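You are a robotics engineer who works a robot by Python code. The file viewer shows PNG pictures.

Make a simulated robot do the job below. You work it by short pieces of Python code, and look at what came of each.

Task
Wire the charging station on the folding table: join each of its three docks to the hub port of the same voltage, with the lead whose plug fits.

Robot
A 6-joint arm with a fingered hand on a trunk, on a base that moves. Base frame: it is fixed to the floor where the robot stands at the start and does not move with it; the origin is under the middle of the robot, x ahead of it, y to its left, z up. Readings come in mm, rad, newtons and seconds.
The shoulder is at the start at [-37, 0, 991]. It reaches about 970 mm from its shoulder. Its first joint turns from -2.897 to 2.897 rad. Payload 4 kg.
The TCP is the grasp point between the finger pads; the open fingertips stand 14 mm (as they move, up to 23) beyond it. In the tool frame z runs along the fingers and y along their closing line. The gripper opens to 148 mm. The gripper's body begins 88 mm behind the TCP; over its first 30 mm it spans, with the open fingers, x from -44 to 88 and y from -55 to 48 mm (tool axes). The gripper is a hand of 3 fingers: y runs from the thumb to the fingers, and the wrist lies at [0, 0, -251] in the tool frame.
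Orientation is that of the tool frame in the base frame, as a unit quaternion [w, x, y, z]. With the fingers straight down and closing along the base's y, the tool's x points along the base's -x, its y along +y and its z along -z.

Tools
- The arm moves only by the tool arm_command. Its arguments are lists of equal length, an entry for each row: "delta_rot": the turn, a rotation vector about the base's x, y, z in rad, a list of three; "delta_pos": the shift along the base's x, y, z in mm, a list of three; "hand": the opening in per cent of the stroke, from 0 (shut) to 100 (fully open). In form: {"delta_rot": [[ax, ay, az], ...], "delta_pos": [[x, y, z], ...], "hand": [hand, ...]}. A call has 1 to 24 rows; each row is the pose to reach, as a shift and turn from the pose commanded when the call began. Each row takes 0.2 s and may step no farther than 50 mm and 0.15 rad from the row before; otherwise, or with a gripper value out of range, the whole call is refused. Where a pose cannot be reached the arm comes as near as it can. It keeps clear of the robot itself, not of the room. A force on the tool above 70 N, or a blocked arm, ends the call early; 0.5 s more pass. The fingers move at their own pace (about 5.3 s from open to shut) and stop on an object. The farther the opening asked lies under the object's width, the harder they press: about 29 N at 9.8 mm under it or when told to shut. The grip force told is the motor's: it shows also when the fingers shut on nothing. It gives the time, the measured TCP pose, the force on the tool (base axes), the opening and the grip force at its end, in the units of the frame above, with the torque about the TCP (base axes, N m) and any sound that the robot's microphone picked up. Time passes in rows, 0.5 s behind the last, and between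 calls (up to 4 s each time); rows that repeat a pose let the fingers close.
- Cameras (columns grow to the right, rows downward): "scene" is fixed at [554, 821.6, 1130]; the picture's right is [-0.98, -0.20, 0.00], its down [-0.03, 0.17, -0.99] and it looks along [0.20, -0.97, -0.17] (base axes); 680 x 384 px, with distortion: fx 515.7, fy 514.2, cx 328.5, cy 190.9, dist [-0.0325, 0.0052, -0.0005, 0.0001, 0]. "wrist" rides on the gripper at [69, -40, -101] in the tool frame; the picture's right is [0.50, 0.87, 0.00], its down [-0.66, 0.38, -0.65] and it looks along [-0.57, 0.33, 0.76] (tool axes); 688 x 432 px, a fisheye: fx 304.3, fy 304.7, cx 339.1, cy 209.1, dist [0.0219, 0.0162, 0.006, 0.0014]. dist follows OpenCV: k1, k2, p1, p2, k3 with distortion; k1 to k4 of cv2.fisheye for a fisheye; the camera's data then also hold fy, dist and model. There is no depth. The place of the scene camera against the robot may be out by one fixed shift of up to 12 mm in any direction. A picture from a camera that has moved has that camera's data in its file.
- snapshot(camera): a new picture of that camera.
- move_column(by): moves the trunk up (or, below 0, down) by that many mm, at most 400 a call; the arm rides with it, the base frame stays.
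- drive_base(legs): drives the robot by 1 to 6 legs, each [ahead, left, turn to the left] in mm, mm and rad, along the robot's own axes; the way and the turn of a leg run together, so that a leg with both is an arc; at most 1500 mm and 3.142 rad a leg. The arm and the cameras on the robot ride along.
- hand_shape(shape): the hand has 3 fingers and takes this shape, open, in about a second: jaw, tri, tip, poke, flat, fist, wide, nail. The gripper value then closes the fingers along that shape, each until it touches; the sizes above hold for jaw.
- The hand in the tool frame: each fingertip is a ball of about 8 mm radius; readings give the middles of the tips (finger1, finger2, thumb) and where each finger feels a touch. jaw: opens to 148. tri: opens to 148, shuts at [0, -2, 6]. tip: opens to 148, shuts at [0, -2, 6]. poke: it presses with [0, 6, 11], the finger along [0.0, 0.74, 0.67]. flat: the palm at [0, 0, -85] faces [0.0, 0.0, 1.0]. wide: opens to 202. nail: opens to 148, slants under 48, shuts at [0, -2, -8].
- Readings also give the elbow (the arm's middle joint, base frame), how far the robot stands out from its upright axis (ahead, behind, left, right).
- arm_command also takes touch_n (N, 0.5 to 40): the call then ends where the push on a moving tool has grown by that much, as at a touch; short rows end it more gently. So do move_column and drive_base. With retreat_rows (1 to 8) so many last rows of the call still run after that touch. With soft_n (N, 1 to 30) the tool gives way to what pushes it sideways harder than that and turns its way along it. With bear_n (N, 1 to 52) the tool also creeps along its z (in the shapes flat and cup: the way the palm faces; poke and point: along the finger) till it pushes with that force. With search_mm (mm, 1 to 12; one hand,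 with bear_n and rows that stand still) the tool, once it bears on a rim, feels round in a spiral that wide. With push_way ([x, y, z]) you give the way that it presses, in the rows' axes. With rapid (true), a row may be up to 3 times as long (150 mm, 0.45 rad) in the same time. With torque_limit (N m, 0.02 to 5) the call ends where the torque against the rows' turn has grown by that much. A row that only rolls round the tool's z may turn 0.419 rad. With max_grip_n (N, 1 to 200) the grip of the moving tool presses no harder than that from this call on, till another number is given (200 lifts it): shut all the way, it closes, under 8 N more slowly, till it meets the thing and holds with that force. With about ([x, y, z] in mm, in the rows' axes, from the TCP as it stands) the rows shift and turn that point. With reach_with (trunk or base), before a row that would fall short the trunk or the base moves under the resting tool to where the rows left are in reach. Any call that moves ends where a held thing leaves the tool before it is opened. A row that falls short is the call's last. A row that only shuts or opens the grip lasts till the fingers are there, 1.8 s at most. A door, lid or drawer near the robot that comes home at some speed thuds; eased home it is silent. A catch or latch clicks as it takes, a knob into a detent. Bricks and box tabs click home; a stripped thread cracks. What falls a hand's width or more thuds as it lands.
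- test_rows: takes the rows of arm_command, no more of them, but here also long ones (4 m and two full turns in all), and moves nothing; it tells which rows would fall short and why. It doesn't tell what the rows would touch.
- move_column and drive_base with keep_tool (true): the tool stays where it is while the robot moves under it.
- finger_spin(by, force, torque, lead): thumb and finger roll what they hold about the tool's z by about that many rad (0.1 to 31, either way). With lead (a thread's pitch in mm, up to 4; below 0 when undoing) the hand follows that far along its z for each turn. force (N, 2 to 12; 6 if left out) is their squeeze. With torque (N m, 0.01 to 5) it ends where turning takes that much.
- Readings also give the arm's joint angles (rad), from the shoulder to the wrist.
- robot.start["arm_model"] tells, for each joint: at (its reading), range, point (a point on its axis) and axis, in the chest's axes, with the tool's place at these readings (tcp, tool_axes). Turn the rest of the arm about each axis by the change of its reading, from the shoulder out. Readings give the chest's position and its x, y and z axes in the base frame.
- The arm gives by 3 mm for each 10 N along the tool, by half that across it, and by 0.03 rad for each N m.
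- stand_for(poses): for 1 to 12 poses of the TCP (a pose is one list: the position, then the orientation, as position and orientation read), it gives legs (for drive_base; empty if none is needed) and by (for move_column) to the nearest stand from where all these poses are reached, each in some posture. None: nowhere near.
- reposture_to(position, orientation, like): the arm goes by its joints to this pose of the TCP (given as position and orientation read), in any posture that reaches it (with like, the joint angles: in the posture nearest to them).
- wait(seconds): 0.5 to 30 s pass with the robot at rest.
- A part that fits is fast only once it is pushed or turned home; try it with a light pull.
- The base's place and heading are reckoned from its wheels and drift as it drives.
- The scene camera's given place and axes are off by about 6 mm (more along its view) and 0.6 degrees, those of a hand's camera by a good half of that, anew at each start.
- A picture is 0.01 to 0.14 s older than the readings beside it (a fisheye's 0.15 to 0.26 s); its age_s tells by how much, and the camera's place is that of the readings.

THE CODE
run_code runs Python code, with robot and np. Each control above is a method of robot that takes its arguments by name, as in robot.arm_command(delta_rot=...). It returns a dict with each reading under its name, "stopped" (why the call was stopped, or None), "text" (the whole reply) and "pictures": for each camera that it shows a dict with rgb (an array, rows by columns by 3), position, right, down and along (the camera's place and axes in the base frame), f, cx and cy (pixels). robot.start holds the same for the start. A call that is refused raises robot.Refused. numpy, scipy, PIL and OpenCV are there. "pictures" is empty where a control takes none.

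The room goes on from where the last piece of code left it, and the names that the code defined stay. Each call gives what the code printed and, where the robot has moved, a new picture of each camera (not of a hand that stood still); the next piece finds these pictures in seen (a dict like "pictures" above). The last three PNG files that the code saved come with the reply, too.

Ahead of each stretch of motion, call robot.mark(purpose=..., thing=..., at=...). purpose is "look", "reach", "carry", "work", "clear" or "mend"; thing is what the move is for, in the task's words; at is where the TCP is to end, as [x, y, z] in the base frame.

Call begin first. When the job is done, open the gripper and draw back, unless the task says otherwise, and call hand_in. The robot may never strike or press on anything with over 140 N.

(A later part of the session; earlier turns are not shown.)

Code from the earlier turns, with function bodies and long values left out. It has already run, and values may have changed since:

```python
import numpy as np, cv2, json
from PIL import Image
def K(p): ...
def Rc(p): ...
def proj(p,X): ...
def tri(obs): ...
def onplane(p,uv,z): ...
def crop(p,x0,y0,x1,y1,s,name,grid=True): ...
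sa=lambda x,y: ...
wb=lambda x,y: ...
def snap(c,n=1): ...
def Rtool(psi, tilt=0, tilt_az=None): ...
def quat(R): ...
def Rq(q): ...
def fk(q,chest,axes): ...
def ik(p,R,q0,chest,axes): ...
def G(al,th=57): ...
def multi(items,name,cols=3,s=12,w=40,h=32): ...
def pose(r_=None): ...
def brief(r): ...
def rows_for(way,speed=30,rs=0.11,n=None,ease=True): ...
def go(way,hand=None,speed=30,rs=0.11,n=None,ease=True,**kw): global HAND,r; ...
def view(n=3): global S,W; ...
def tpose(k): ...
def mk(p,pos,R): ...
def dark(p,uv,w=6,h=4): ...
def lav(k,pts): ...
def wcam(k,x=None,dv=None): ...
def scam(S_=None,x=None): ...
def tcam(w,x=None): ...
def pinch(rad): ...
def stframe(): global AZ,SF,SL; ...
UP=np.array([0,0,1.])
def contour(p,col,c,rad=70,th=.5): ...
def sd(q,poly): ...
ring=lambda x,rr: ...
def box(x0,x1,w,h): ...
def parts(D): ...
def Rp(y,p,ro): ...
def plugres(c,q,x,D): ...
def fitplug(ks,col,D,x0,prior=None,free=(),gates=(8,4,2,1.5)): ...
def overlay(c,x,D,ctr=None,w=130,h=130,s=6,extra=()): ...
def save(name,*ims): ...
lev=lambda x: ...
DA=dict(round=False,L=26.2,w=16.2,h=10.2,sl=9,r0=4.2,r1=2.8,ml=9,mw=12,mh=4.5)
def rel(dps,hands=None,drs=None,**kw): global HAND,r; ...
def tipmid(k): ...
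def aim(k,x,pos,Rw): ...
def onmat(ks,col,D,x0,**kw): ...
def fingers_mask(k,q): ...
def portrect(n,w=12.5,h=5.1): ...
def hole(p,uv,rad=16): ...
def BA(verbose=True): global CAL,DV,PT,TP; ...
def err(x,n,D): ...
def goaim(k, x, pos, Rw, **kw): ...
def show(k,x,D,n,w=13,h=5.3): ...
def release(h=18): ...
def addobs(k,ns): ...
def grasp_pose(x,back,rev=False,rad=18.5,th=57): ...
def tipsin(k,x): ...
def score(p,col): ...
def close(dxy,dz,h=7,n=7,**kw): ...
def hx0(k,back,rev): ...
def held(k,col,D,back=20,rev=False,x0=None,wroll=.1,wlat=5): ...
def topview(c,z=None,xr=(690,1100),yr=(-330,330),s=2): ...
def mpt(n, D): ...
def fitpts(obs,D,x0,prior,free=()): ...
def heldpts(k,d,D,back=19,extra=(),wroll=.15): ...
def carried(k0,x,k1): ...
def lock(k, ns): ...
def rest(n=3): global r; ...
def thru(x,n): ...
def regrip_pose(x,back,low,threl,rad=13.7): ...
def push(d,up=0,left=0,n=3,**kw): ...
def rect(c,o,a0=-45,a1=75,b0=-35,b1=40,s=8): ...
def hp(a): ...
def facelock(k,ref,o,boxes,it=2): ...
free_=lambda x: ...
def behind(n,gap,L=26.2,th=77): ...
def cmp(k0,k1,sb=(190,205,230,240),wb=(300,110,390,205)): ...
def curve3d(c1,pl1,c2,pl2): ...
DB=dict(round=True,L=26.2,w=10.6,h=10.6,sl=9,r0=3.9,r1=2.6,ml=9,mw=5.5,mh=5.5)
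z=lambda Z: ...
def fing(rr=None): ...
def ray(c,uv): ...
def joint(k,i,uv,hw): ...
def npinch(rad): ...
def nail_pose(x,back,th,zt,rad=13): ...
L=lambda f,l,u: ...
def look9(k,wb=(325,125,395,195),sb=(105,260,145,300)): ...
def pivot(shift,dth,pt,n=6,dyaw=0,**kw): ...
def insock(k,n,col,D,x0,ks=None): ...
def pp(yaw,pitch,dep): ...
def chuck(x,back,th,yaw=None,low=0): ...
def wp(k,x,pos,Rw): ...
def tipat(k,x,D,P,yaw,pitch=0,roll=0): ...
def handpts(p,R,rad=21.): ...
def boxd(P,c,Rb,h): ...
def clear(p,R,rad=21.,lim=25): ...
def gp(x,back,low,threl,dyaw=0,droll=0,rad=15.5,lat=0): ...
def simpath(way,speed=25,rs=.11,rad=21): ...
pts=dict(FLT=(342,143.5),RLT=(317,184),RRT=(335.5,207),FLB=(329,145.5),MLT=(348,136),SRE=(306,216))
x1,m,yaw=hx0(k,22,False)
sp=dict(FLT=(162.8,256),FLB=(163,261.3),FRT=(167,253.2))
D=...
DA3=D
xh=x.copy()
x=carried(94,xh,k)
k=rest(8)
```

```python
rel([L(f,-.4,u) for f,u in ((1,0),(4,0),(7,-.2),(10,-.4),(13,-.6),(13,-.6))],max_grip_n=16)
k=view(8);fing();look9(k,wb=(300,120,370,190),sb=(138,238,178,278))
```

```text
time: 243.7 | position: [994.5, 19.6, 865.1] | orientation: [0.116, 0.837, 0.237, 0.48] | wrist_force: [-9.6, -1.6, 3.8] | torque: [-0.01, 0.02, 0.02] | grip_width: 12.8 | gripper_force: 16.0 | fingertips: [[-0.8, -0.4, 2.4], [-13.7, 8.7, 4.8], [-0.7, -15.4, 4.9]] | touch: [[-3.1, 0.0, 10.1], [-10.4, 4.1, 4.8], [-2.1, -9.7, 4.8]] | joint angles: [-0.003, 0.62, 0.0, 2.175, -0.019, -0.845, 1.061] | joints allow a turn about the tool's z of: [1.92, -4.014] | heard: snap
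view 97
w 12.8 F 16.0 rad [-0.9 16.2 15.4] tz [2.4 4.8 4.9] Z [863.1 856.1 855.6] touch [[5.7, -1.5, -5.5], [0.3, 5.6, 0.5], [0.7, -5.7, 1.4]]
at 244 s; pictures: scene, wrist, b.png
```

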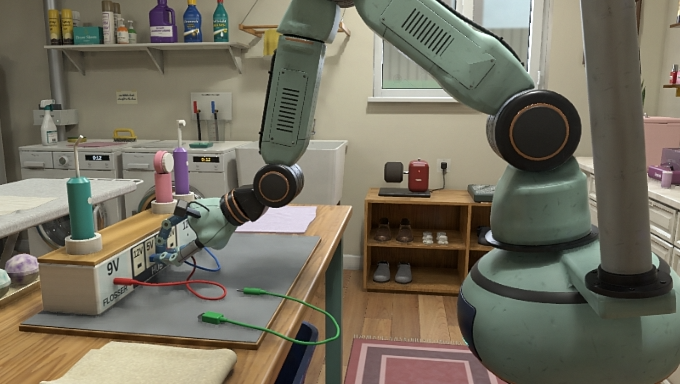

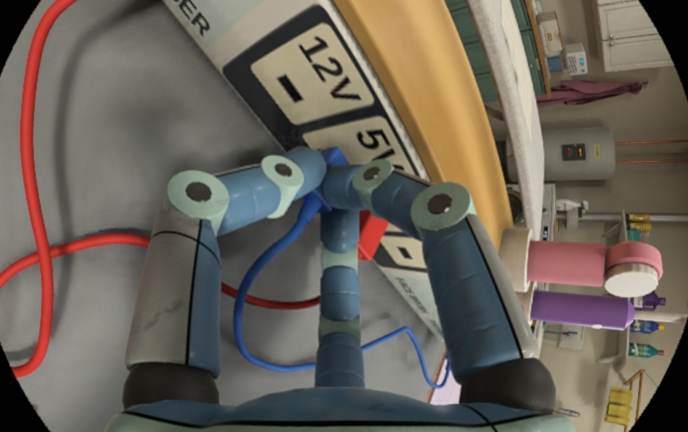

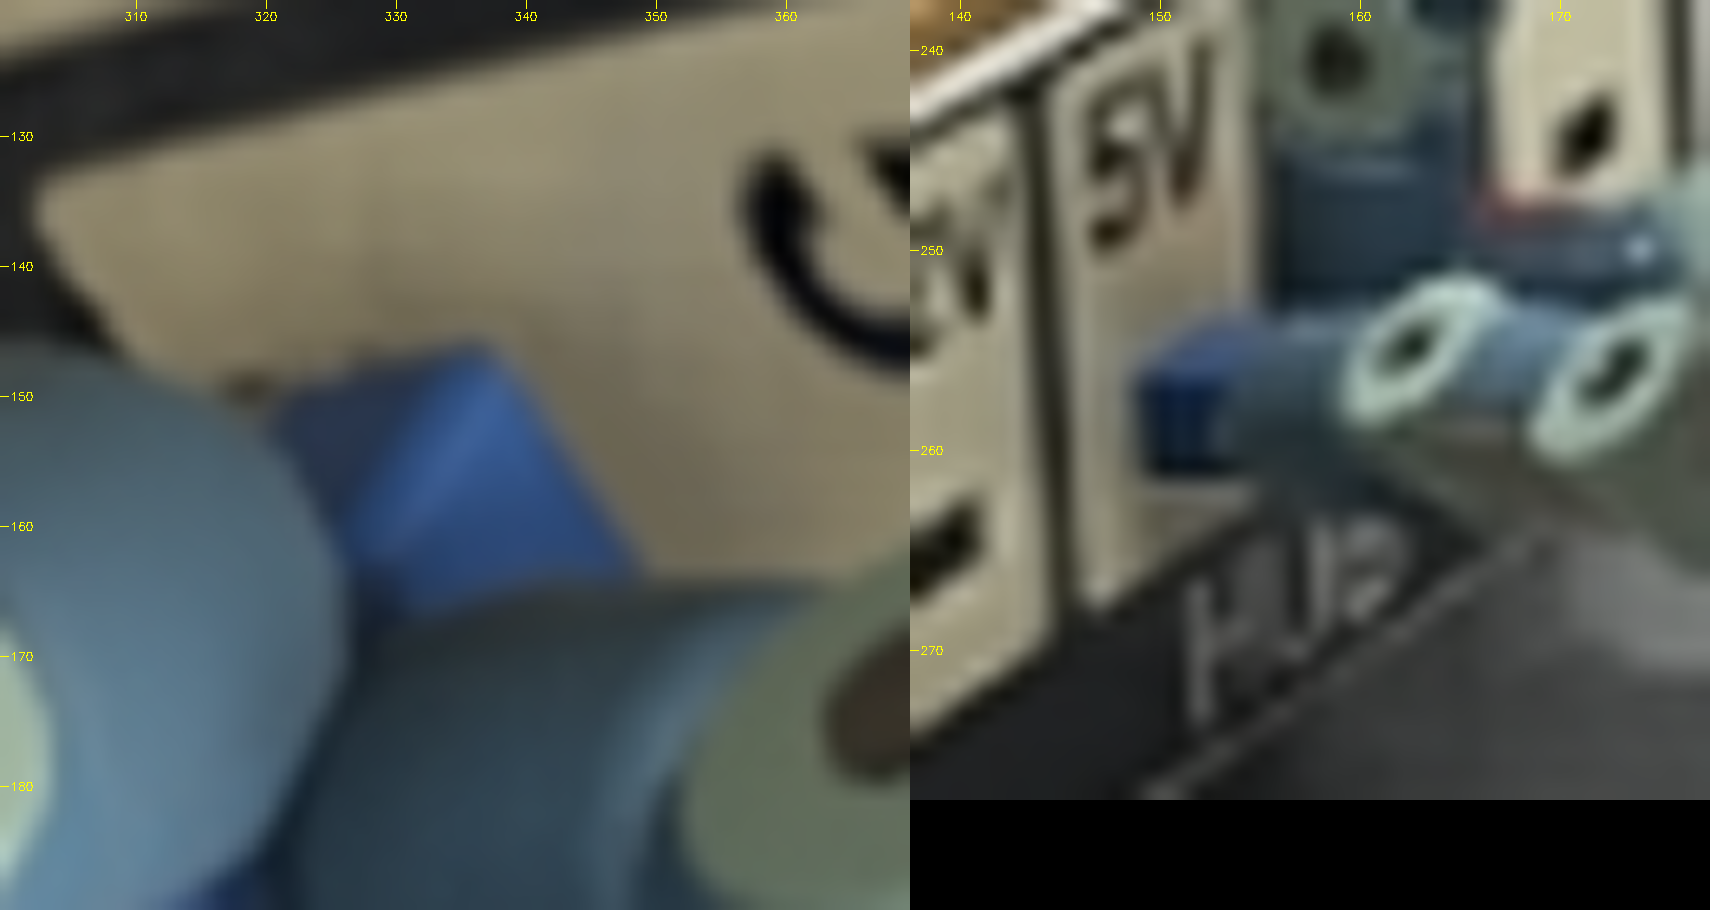

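```python
robot.mark(purpose='work',thing='blue lead, hub plug: light pull to check',at=(pose()[0]-SF*2).tolist())
push(-6,.8,max_grip_n=12)
k=view(4);look9(k,wb=(300,120,370,190),sb=(138,238,178,278))
```

```text
time: 245.2 | position: [991.7, 20.2, 864.3] | orientation: [0.116, 0.836, 0.237, 0.481] | wrist_force: [1.4, -1.5, 0.9] | mean force: [1.95, -1.53, 1.72] | torque: [0.0, -0.07, -0.05] | grip_width: 11.7 | gripper_force: 11.9 | fingertips: [[0.8, 1.2, 2.8], [-12.8, 8.2, 4.9], [-0.7, -15.4, 4.9]] | touch: [[-2.7, 1.5, 9.7], [-12.2, 5.0, 5.0], [-3.1, -10.0, 4.4]] | joint angles: [-0.005, 0.621, 0.0, 2.185, -0.016, -0.862, 1.059] | joints allow a turn about the tool's z of: [1.92, -4.014]
view 98
at 245 s; pictures: scene, wrist, b.png
```

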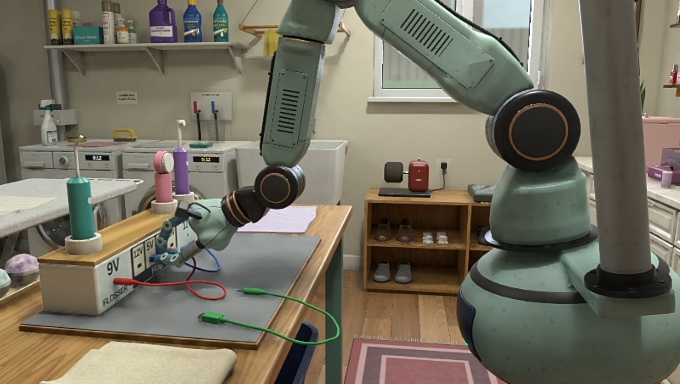

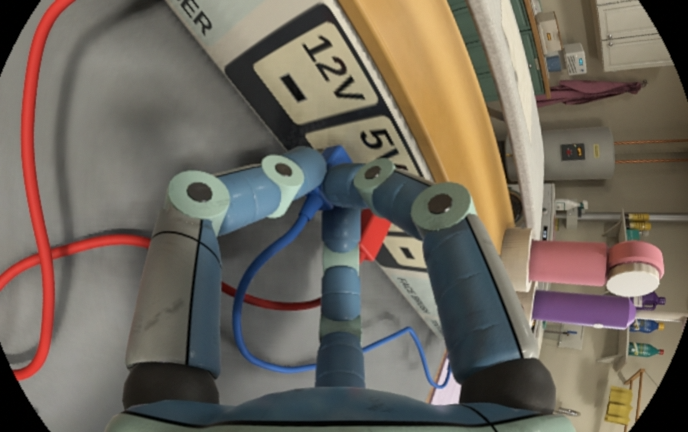

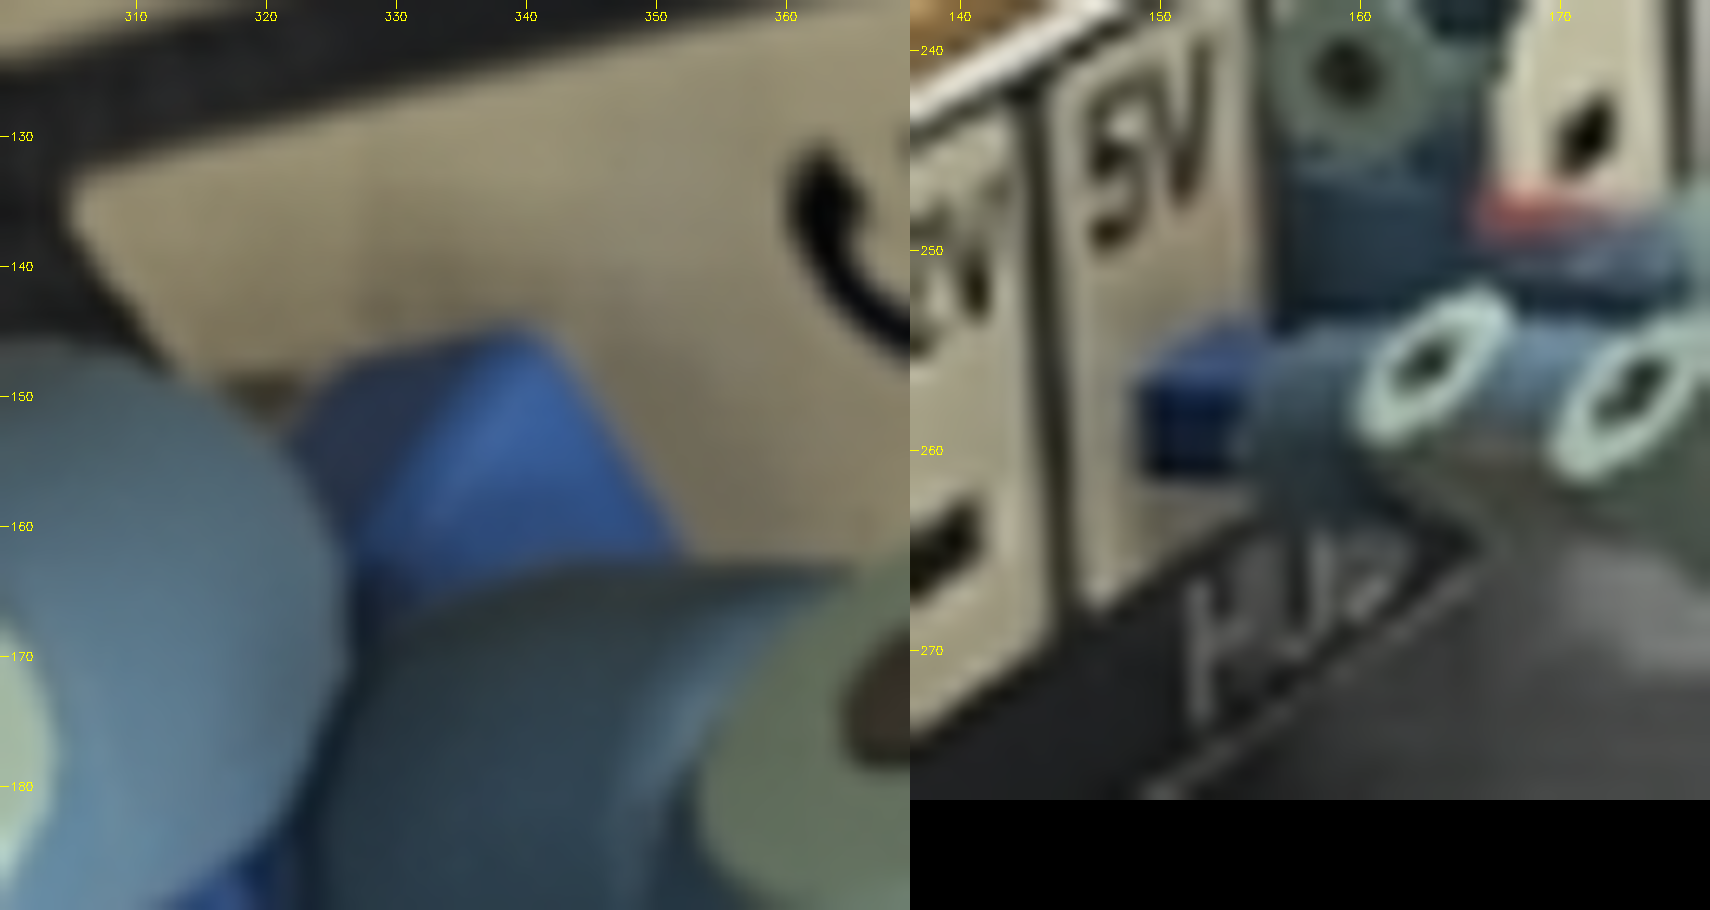

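```python
robot.mark(purpose='clear',thing='blue lead, hub plug, seated',at=(pose()[0]+L(-60,10,55)).tolist())
rel([L(.6,0,0),L(-.4,0,.5),L(-3,0,2),L(-8,0,9),L(-18,0,21),L(-32,2,35),L(-48,6,47),L(-60,10,55)],[18]*8)
k=rest(6)
Image.fromarray(cv2.resize(W['rgb'],None,fx=2,fy=2,interpolation=cv2.INTER_CUBIC)).save('a.png');crop(S,95,205,355,360,6,'c.png')
save('b.png',topview(wcam(2),xr=(560,1100)))
```

```text
time: 247.9 | position: [934.4, 27.4, 919.8] | orientation: [0.116, 0.837, 0.237, 0.48] | wrist_force: [0.1, 0.0, 0.0] | torque: [-0.02, 0.01, 0.01] | grip_width: 26.9 | gripper_force: 0.0 | fingertips: [[18.2, 11.2, 5.4], [-17.3, 10.8, 6.3], [0.3, -20.7, 6.1]] | joint angles: [-0.026, 0.412, 0.0, 2.402, 0.009, -0.866, 1.051] | joints allow a turn about the tool's z of: [1.92, -4.014]
time: 248.4 | position: [934.7, 27.6, 919.8] | orientation: [0.116, 0.837, 0.237, 0.48] | wrist_force: [0.5, -1.4, -0.2] | mean force: [-0.22, -0.02, 0.06] | torque: [-0.01, -0.03, 0.02] | grip_width: 26.9 | gripper_force: 0.0 | fingertips: [[18.2, 11.2, 5.4], [-17.3, 10.8, 6.3], [0.3, -20.7, 6.1]] | joint angles: [-0.026, 0.412, 0.0, 2.4, 0.009, -0.866, 1.051]
view 99
at 248 s; pictures: scene, wrist, a.png, c.png, b.png
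```

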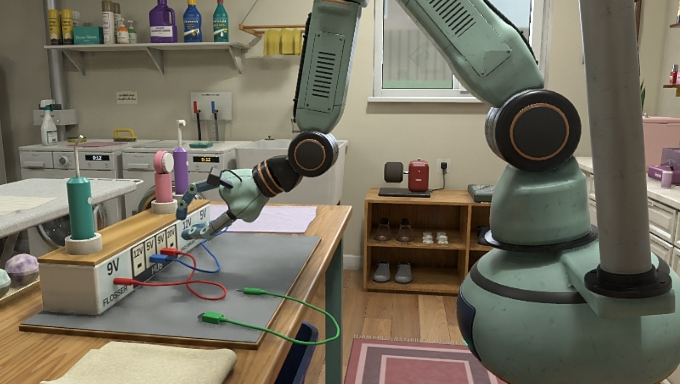

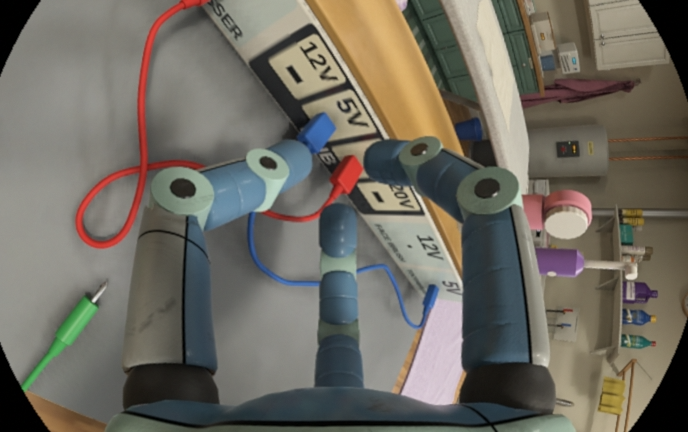

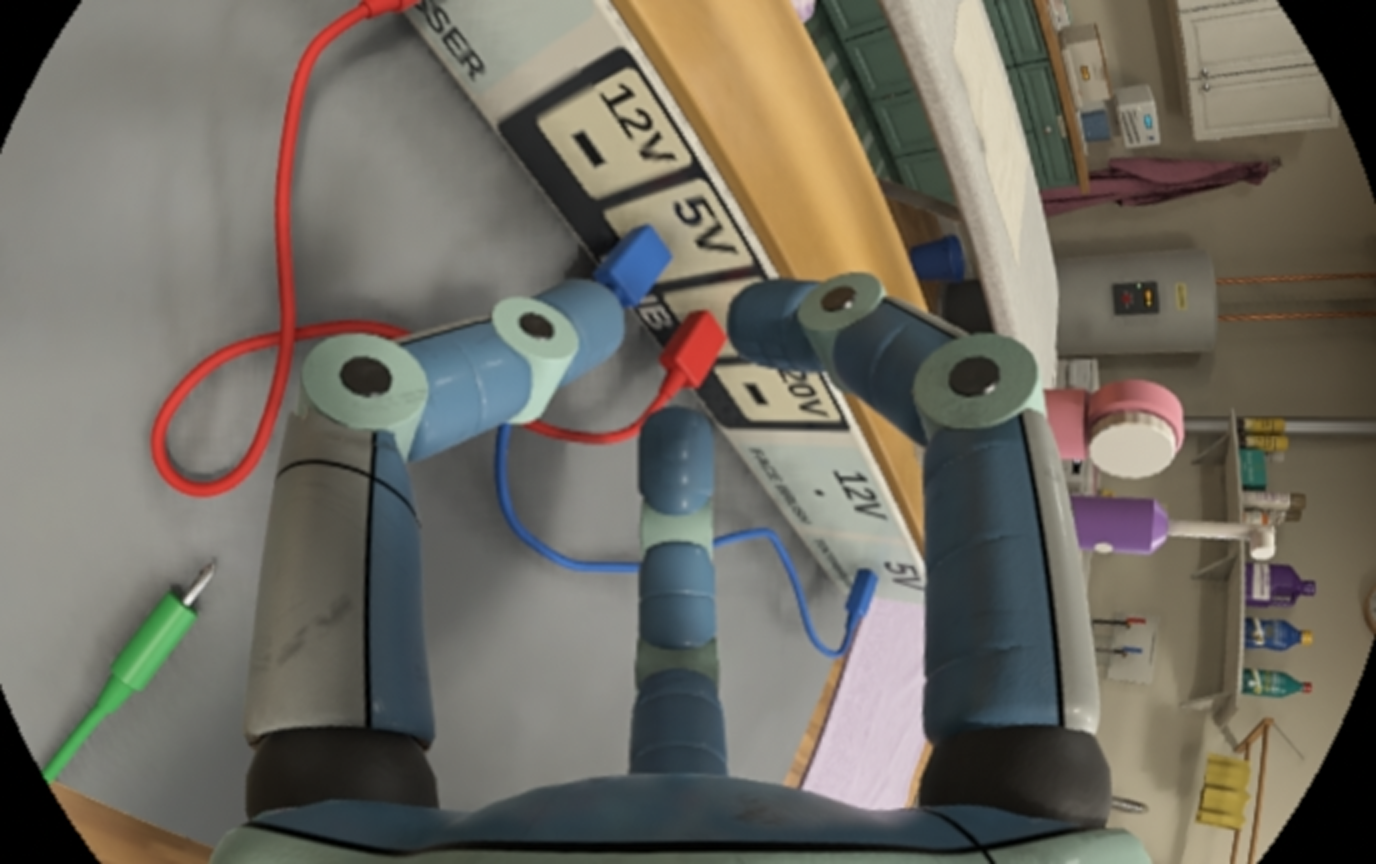

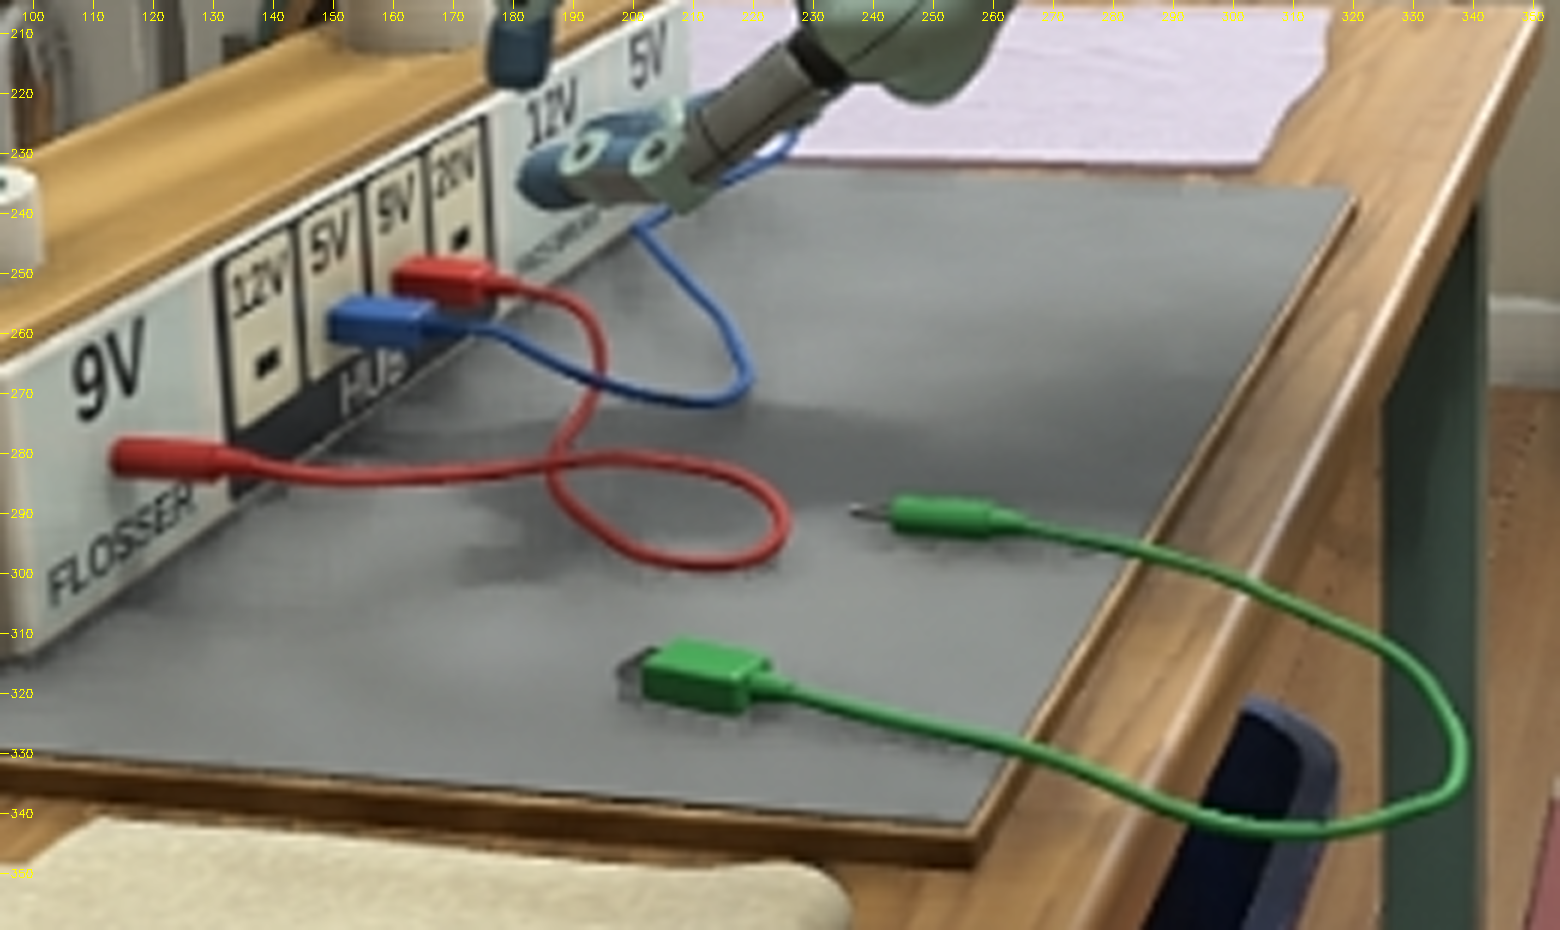

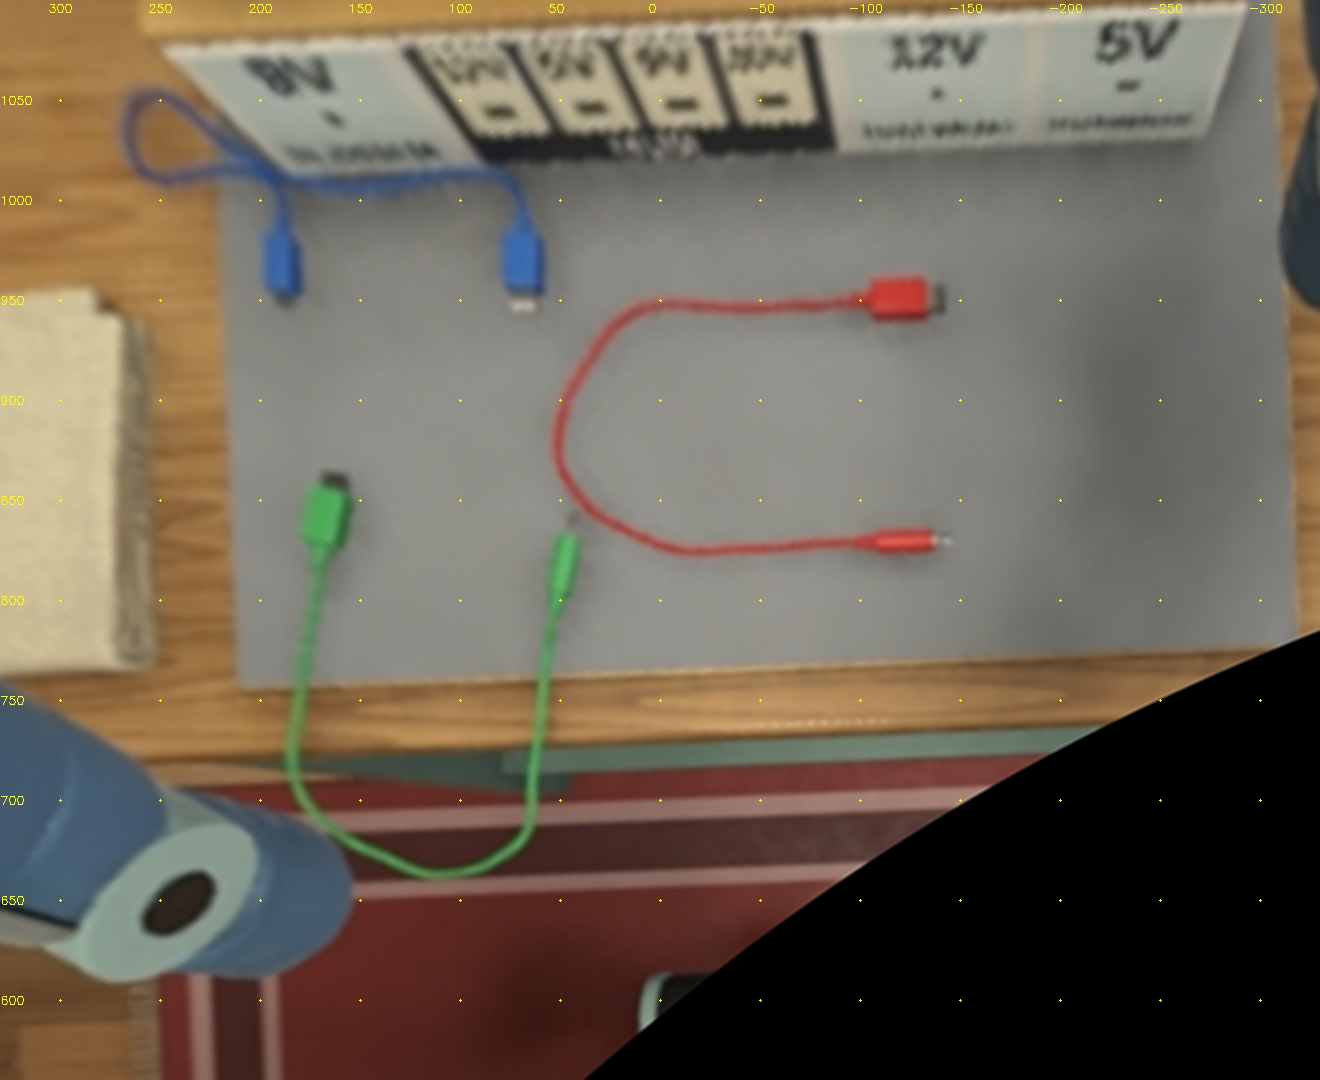

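```python
DG={**DB,'mw':3.5,'mh':3.5,'ml':10.}
lock(k,['h12','h20'])
xG,DGf=fitplug([99,('s',99)],'g',DG,np.array([833,44,818,-9,0,0.]),lambda x:[x[5]*10],free=('L',))
xG2=onmat([99],'g',DG,xG)
save('a.png',overlay(wcam(99),xG,DG,w=110,h=130,s=7),overlay(scam(S),xG,DG,w=50,h=40,s=16))
tgt,Rg=nail_pose(xG,23.5,35,8.5);print(tgt)
way=[(np.array([860.,42,895]),G(-5,42)),(tgt+UP*50,Rg)]
dp,dr=simpath(way+[(tgt,Rg)],25)
print(robot.test_rows(delta_pos=dp,delta_rot=dr,hand=[17.]*len(dp))['text'])
```

```text
{'h12': array([ 0.53, -1.68]), 'h20': array([ 0.14, -1.73])}
fit [837.38  37.13 810.19 -11.49  -3.8    0.    26.86] n [26, 44] rms 0.48
fit [845.42  36.51 818.2  -14.51   0.     0.  ] n [24] rms 0.66
[824.4   39.77 817.88]
[921.  30. 915.] [-0.05  0.38  0.    2.42  0.07 -0.8   1.04] 0.0 {}
[904.  34. 910.] [-0.08  0.35  0.    2.44  0.14 -0.72  1.01] 0.0 {}
[885.  37. 903.] [-0.11  0.32  0.    2.46  0.24 -0.64  0.97] 0.0 {}
[864.  41. 896.] [-0.15  0.29  0.    2.48  0.36 -0.55  0.9 ] 0.0 {}
[845.  41. 884.] [-0.18  0.29  0.    2.49  0.48 -0.5   0.86] 0.0 {}
[827.  40. 870.] [-0.2   0.3   0.    2.5   0.59 -0.47  0.83] 0.0 {}
[824.  40. 851.] [-0.2   0.36  0.    2.49  0.55 -0.51  0.88] 0.0 {}
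[824.  40. 833.] [-0.2   0.42  0.    2.49  0.5  -0.56  0.94] 0.0 {'f2-mat': 1.5, 'th-mat': 1.5}
[824.  40. 818.] [-0.19  0.47  0.    2.48  0.47 -0.6   0.97] 0.0 {'f1-mat': 4.8, 'f2-mat': -13.3, 'th-mat': -13.3}
every row is in reach
fingertips at the last pose, as now bent (base frame): [[842.0, 36.0, 825.0], [813.0, 23.0, 807.0], [820.0, 59.0, 807.0]]
at 248 s; pictures: scene, wrist, a.png
```

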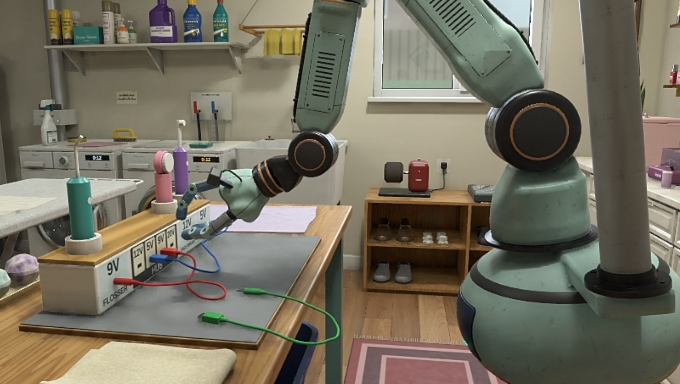

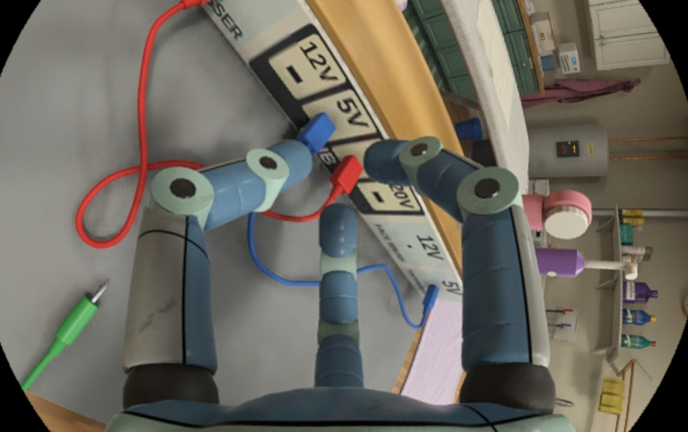

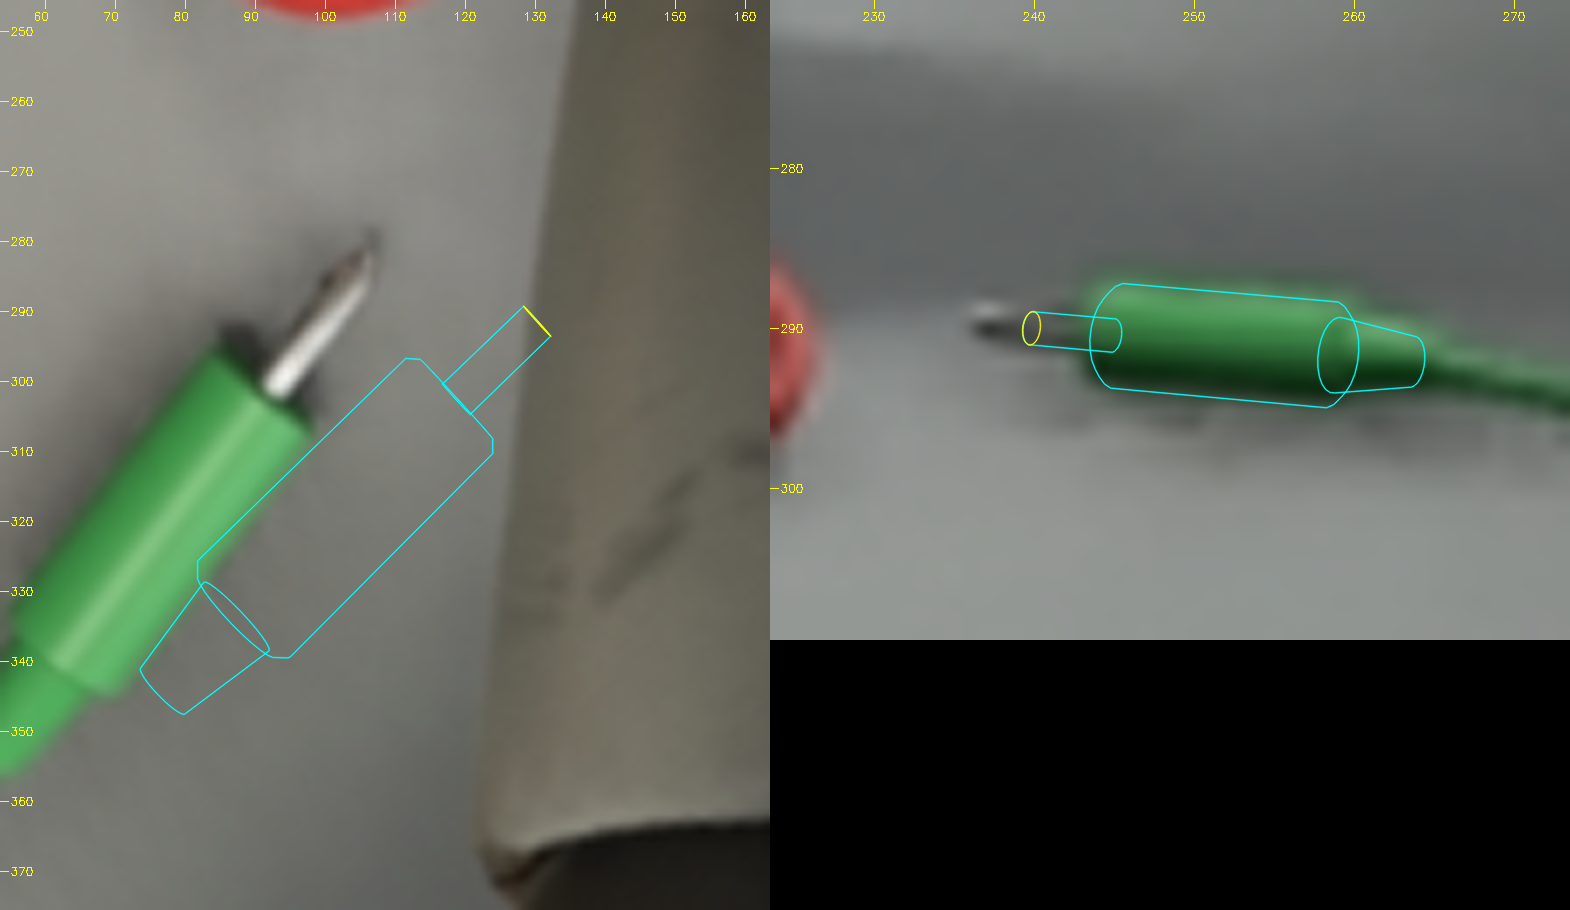

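```python
c=wcam(99);sc=scam(S)
Pf,e1=tri([(c,np.array([91.5,301.5])),(sc,np.array([244.3,290.3]))]);Pr,e2=tri([(c,np.array([63,339.])),(sc,np.array([259,291.]))]);Pt,e3=tri([(c,np.array([107.5,278.5])),(sc,np.array([235.8,289.4]))])
print(Pf,Pr,Pt,e1,e2,e3,np.linalg.norm(Pf-Pr),np.linalg.norm(Pt-Pf))
d=Pt-Pr;xG=np.r_[Pf,np.degrees(np.arctan2(d[1],d[0])),0,0];DG['ml']=14.5
xG,_=fitplug([99,('s',99)],'g',DG,xG,lambda x:[x[5]*10])
save('a.png',overlay(c,xG,DG,w=110,h=130,s=7),overlay(sc,xG,DG,w=50,h=40,s=16))
```

```text
[830.93  53.16 817.55] [804.57  54.95 819.32] [846.46  53.18 817.68] [ 0.26 -2.71  0.89 -0.29] [ 0.2  -3.71  1.13 -0.52] [ 0.13 -1.32  0.45 -0.1 ] 26.479065562781035 15.534185918876723
fit [829.19  52.3  816.07  -3.46  -3.28  -0.  ] n [121, 43] rms 0.51
at 248 s; pictures: a.png
```

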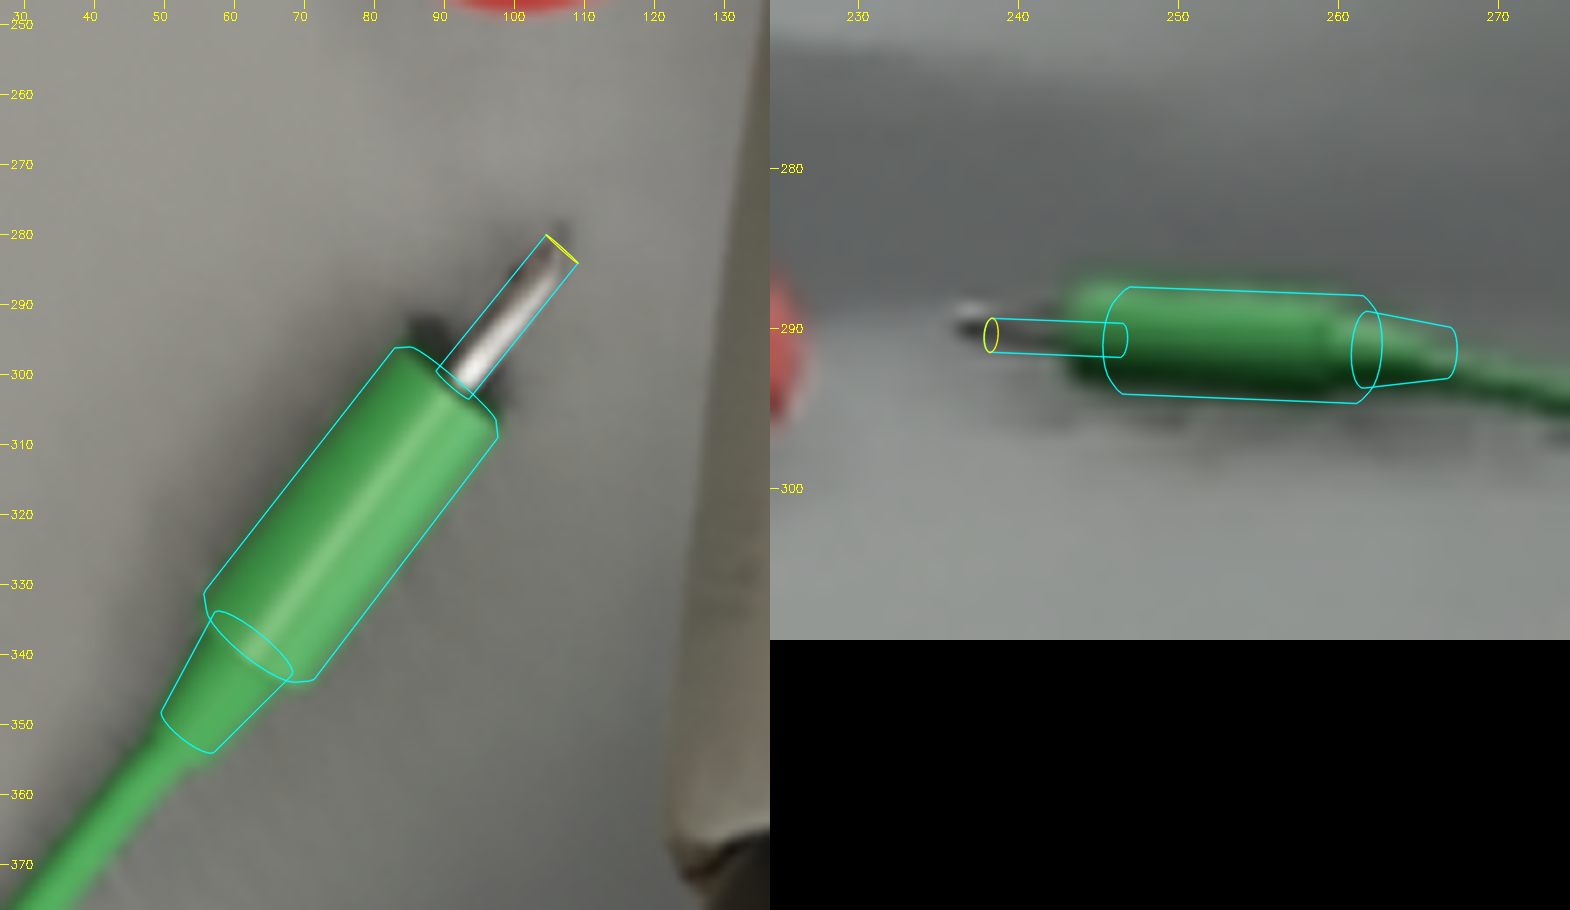

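```python
DG['ml']=16.
xG=np.array([830.3,52.6,818.1,-3.5,0,0.])
tgt,Rg=nail_pose(xG,23,31,8.3);print(tgt)
robot.mark(purpose='reach',thing='green lead, barrel plug',at=tgt.tolist())
go([(np.array([860.,45,897]),G(-1,41)),(tgt+UP*50,Rg)],hand=45,speed=24,rs=.09)
r=robot.hand_shape(shape='nail');brief(r)
rel([[0,0,0],[0,0,0]],[62,32])
go([(tgt+UP*10,Rg)],hand=16,n=6)
k=rest();fing()
x=onmat([k],'g',DG,xG);tipsin(k,x)
save('a.png',overlay(wcam(k),x,DG,w=130,h=130,s=7),overlay(scam(S),x,DG,w=70,h=50,s=12))
```

```text
[817.33  53.39 816.98]
time: 250.2 | position: [814.7, 55.4, 866.6] | orientation: [0.075, 0.937, 0.221, 0.258] | wrist_force: [0.0, 0.2, -0.4] | torque: [0.01, 0.01, -0.01] | grip_width: 66.2 | gripper_force: 0.0 | fingertips: [[36.3, 20.4, 5.7], [-36.5, 21.5, 6.2], [-0.1, -41.1, 5.5]] | joint angles: [-0.178, 0.278, 0.0, 2.498, 0.449, -0.358, 0.831] | joints allow a turn about the tool's z of: [2.094, -3.84]
time: 251.1 | position: [813.5, 55.3, 867.1] | orientation: [0.075, 0.937, 0.221, 0.258] | wrist_force: [0.0, 0.2, 0.1] | torque: [0.02, 0.02, 0.0] | grip_width: 140.5 | gripper_force: 0.0 | fingertips: [[70.3, 40.3, 5.8], [-69.8, 41.3, 6.3], [0.4, -82.1, 6.7]] | joint angles: [-0.178, 0.274, 0.0, 2.498, 0.45, -0.354, 0.827]
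time: 254.2 | position: [813.5, 55.3, 867.1] | orientation: [0.075, 0.937, 0.221, 0.258] | wrist_force: [-0.2, 0.2, 0.0] | mean force: [0.2, 0.06, -0.02] | torque: [0.03, 0.03, 0.0] | grip_width: 47.8 | gripper_force: 0.1 | fingertips: [[26.7, 15.6, -8.1], [-27.4, 15.2, -7.7], [-0.3, -33.8, -6.6]] | joint angles: [-0.178, 0.274, 0.0, 2.498, 0.45, -0.354, 0.827] | joints allow a turn about the tool's z of: [2.094, -3.84]
time: 255.7 | position: [818.0, 51.0, 827.0] | orientation: [0.078, 0.938, 0.222, 0.254] | wrist_force: [-0.1, 0.5, 0.0] | torque: [0.0, 0.01, 0.01] | grip_width: 22.9 | gripper_force: 0.0 | fingertips: [[16.1, 9.5, -7.8], [-17.7, 9.2, -8.3], [0.1, -20.3, -6.9]] | joint angles: [-0.164, 0.412, 0.0, 2.473, 0.34, -0.454, 0.93] | joints allow a turn about the tool's z of: [2.094, -3.84]
time: 256.2 | position: [818.0, 51.2, 827.4] | orientation: [0.078, 0.938, 0.221, 0.255] | wrist_force: [-1.0, -0.7, 1.5] | mean force: [-0.08, 0.27, -0.01] | torque: [-0.05, 0.0, 0.02] | grip_width: 22.9 | gripper_force: 0.1 | fingertips: [[16.7, 9.3, -7.8], [-16.8, 9.6, -8.1], [0.1, -20.3, -6.9]] | joint angles: [-0.164, 0.412, 0.0, 2.473, 0.342, -0.454, 0.932]
view 100
w 22.9 F 0.1 rad [19.1 19.3 20.3] tz [-7.8 -8.1 -6.9] Z [843.9 829.4 828.1] touch None
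fit [831.77  53.35 818.18  -0.72   0.    -0.  ] n [91] rms 0.57
tips in plug frame [[-0.6, -2.7, 25.8], [-26.3, -18.6, 11.2], [-24.3, 15.7, 9.9]]
at 256 s; pictures: scene, wrist, a.png
```

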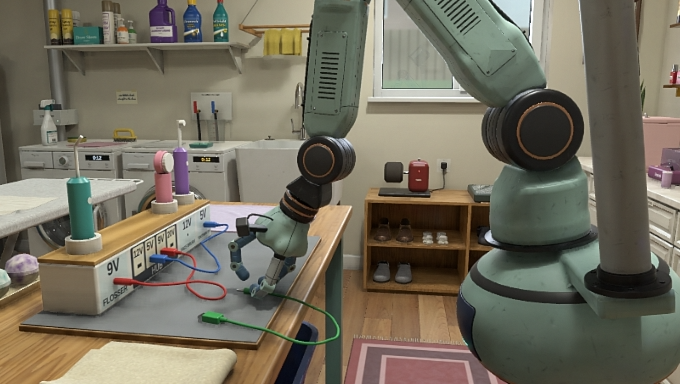

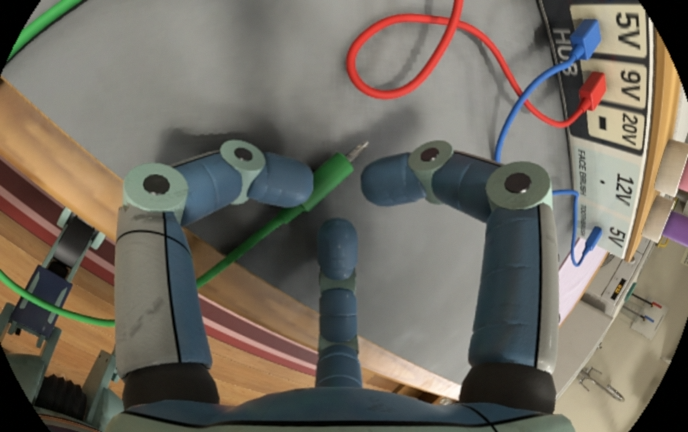

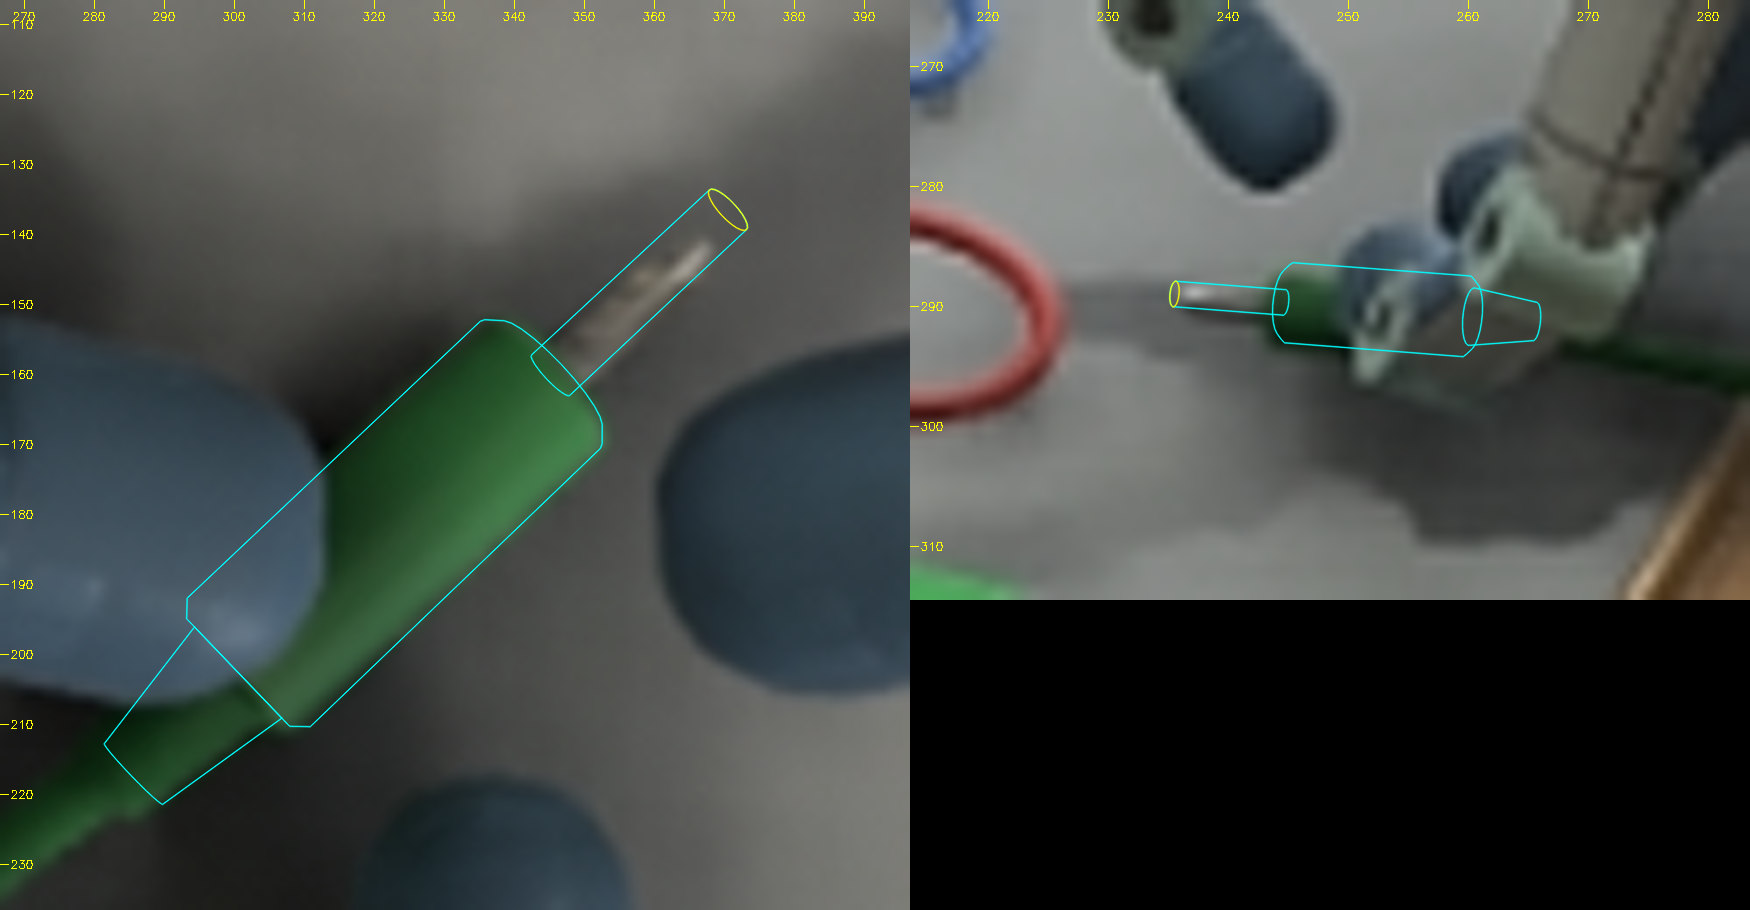

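```python
DG['ml']=14.;xG=x.copy();xG[3]=-2.;d=Rp(xG[3],0,0)@[0,1.6,0];dr=Rp(xG[3],0,0)[:,0]*np.radians(1.2)+UP*np.radians(1)
zs=(2,4,6,7,8,9,10,11,12)
rel([d+[0,0,-z] for z in zs],[15]*9,[dr*min(1,(i+1)/2) for i in range(9)],touch_n=2)
fing();k=view(2)
x=onmat([k],'g',DG,xG);tipsin(k,x)
save('a.png',overlay(wcam(k),x,DG,w=130,h=130,s=7),overlay(scam(S),x,DG,w=70,h=50,s=12))
```

```text
time: 257.9 | position: [819.2, 52.4, 818.4] | orientation: [0.068, 0.937, 0.227, 0.256] | wrist_force: [-0.6, -0.6, 0.9] | torque: [-0.02, 0.05, -0.03] | grip_width: 22.1 | gripper_force: 0.0 | fingertips: [[16.7, 9.3, -7.8], [-15.3, 10.7, -7.9], [0.1, -19.0, -7.6]] | touch: [-, [-21.0, 7.3, -1.3], -] | joint angles: [-0.152, 0.438, 0.0, 2.468, 0.262, -0.466, 0.99] | joints allow a turn about the tool's z of: [1.92, -4.014] | stopped in row 6: the force on the tool changed by as much as was asked; the commanded pose now lies on the row's line, as far along as the tool got
w 22.1 F 0.0 rad [19.1 18.6 19. ] tz [-7.8 -7.9 -7.6] Z [834.9 820.9 820.3] touch [None, [-2.3, 0.3, -9.1], None]
view 101
fit [831.62  53.89 818.21  -1.93  -0.14   0.  ] n [83] rms 0.82
tips in plug frame [[0.4, -0.9, 16.3], [-23.0, -17.7, 2.3], [-23.7, 15.7, 1.7]]
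at 258 s; pictures: scene, wrist, a.png
```

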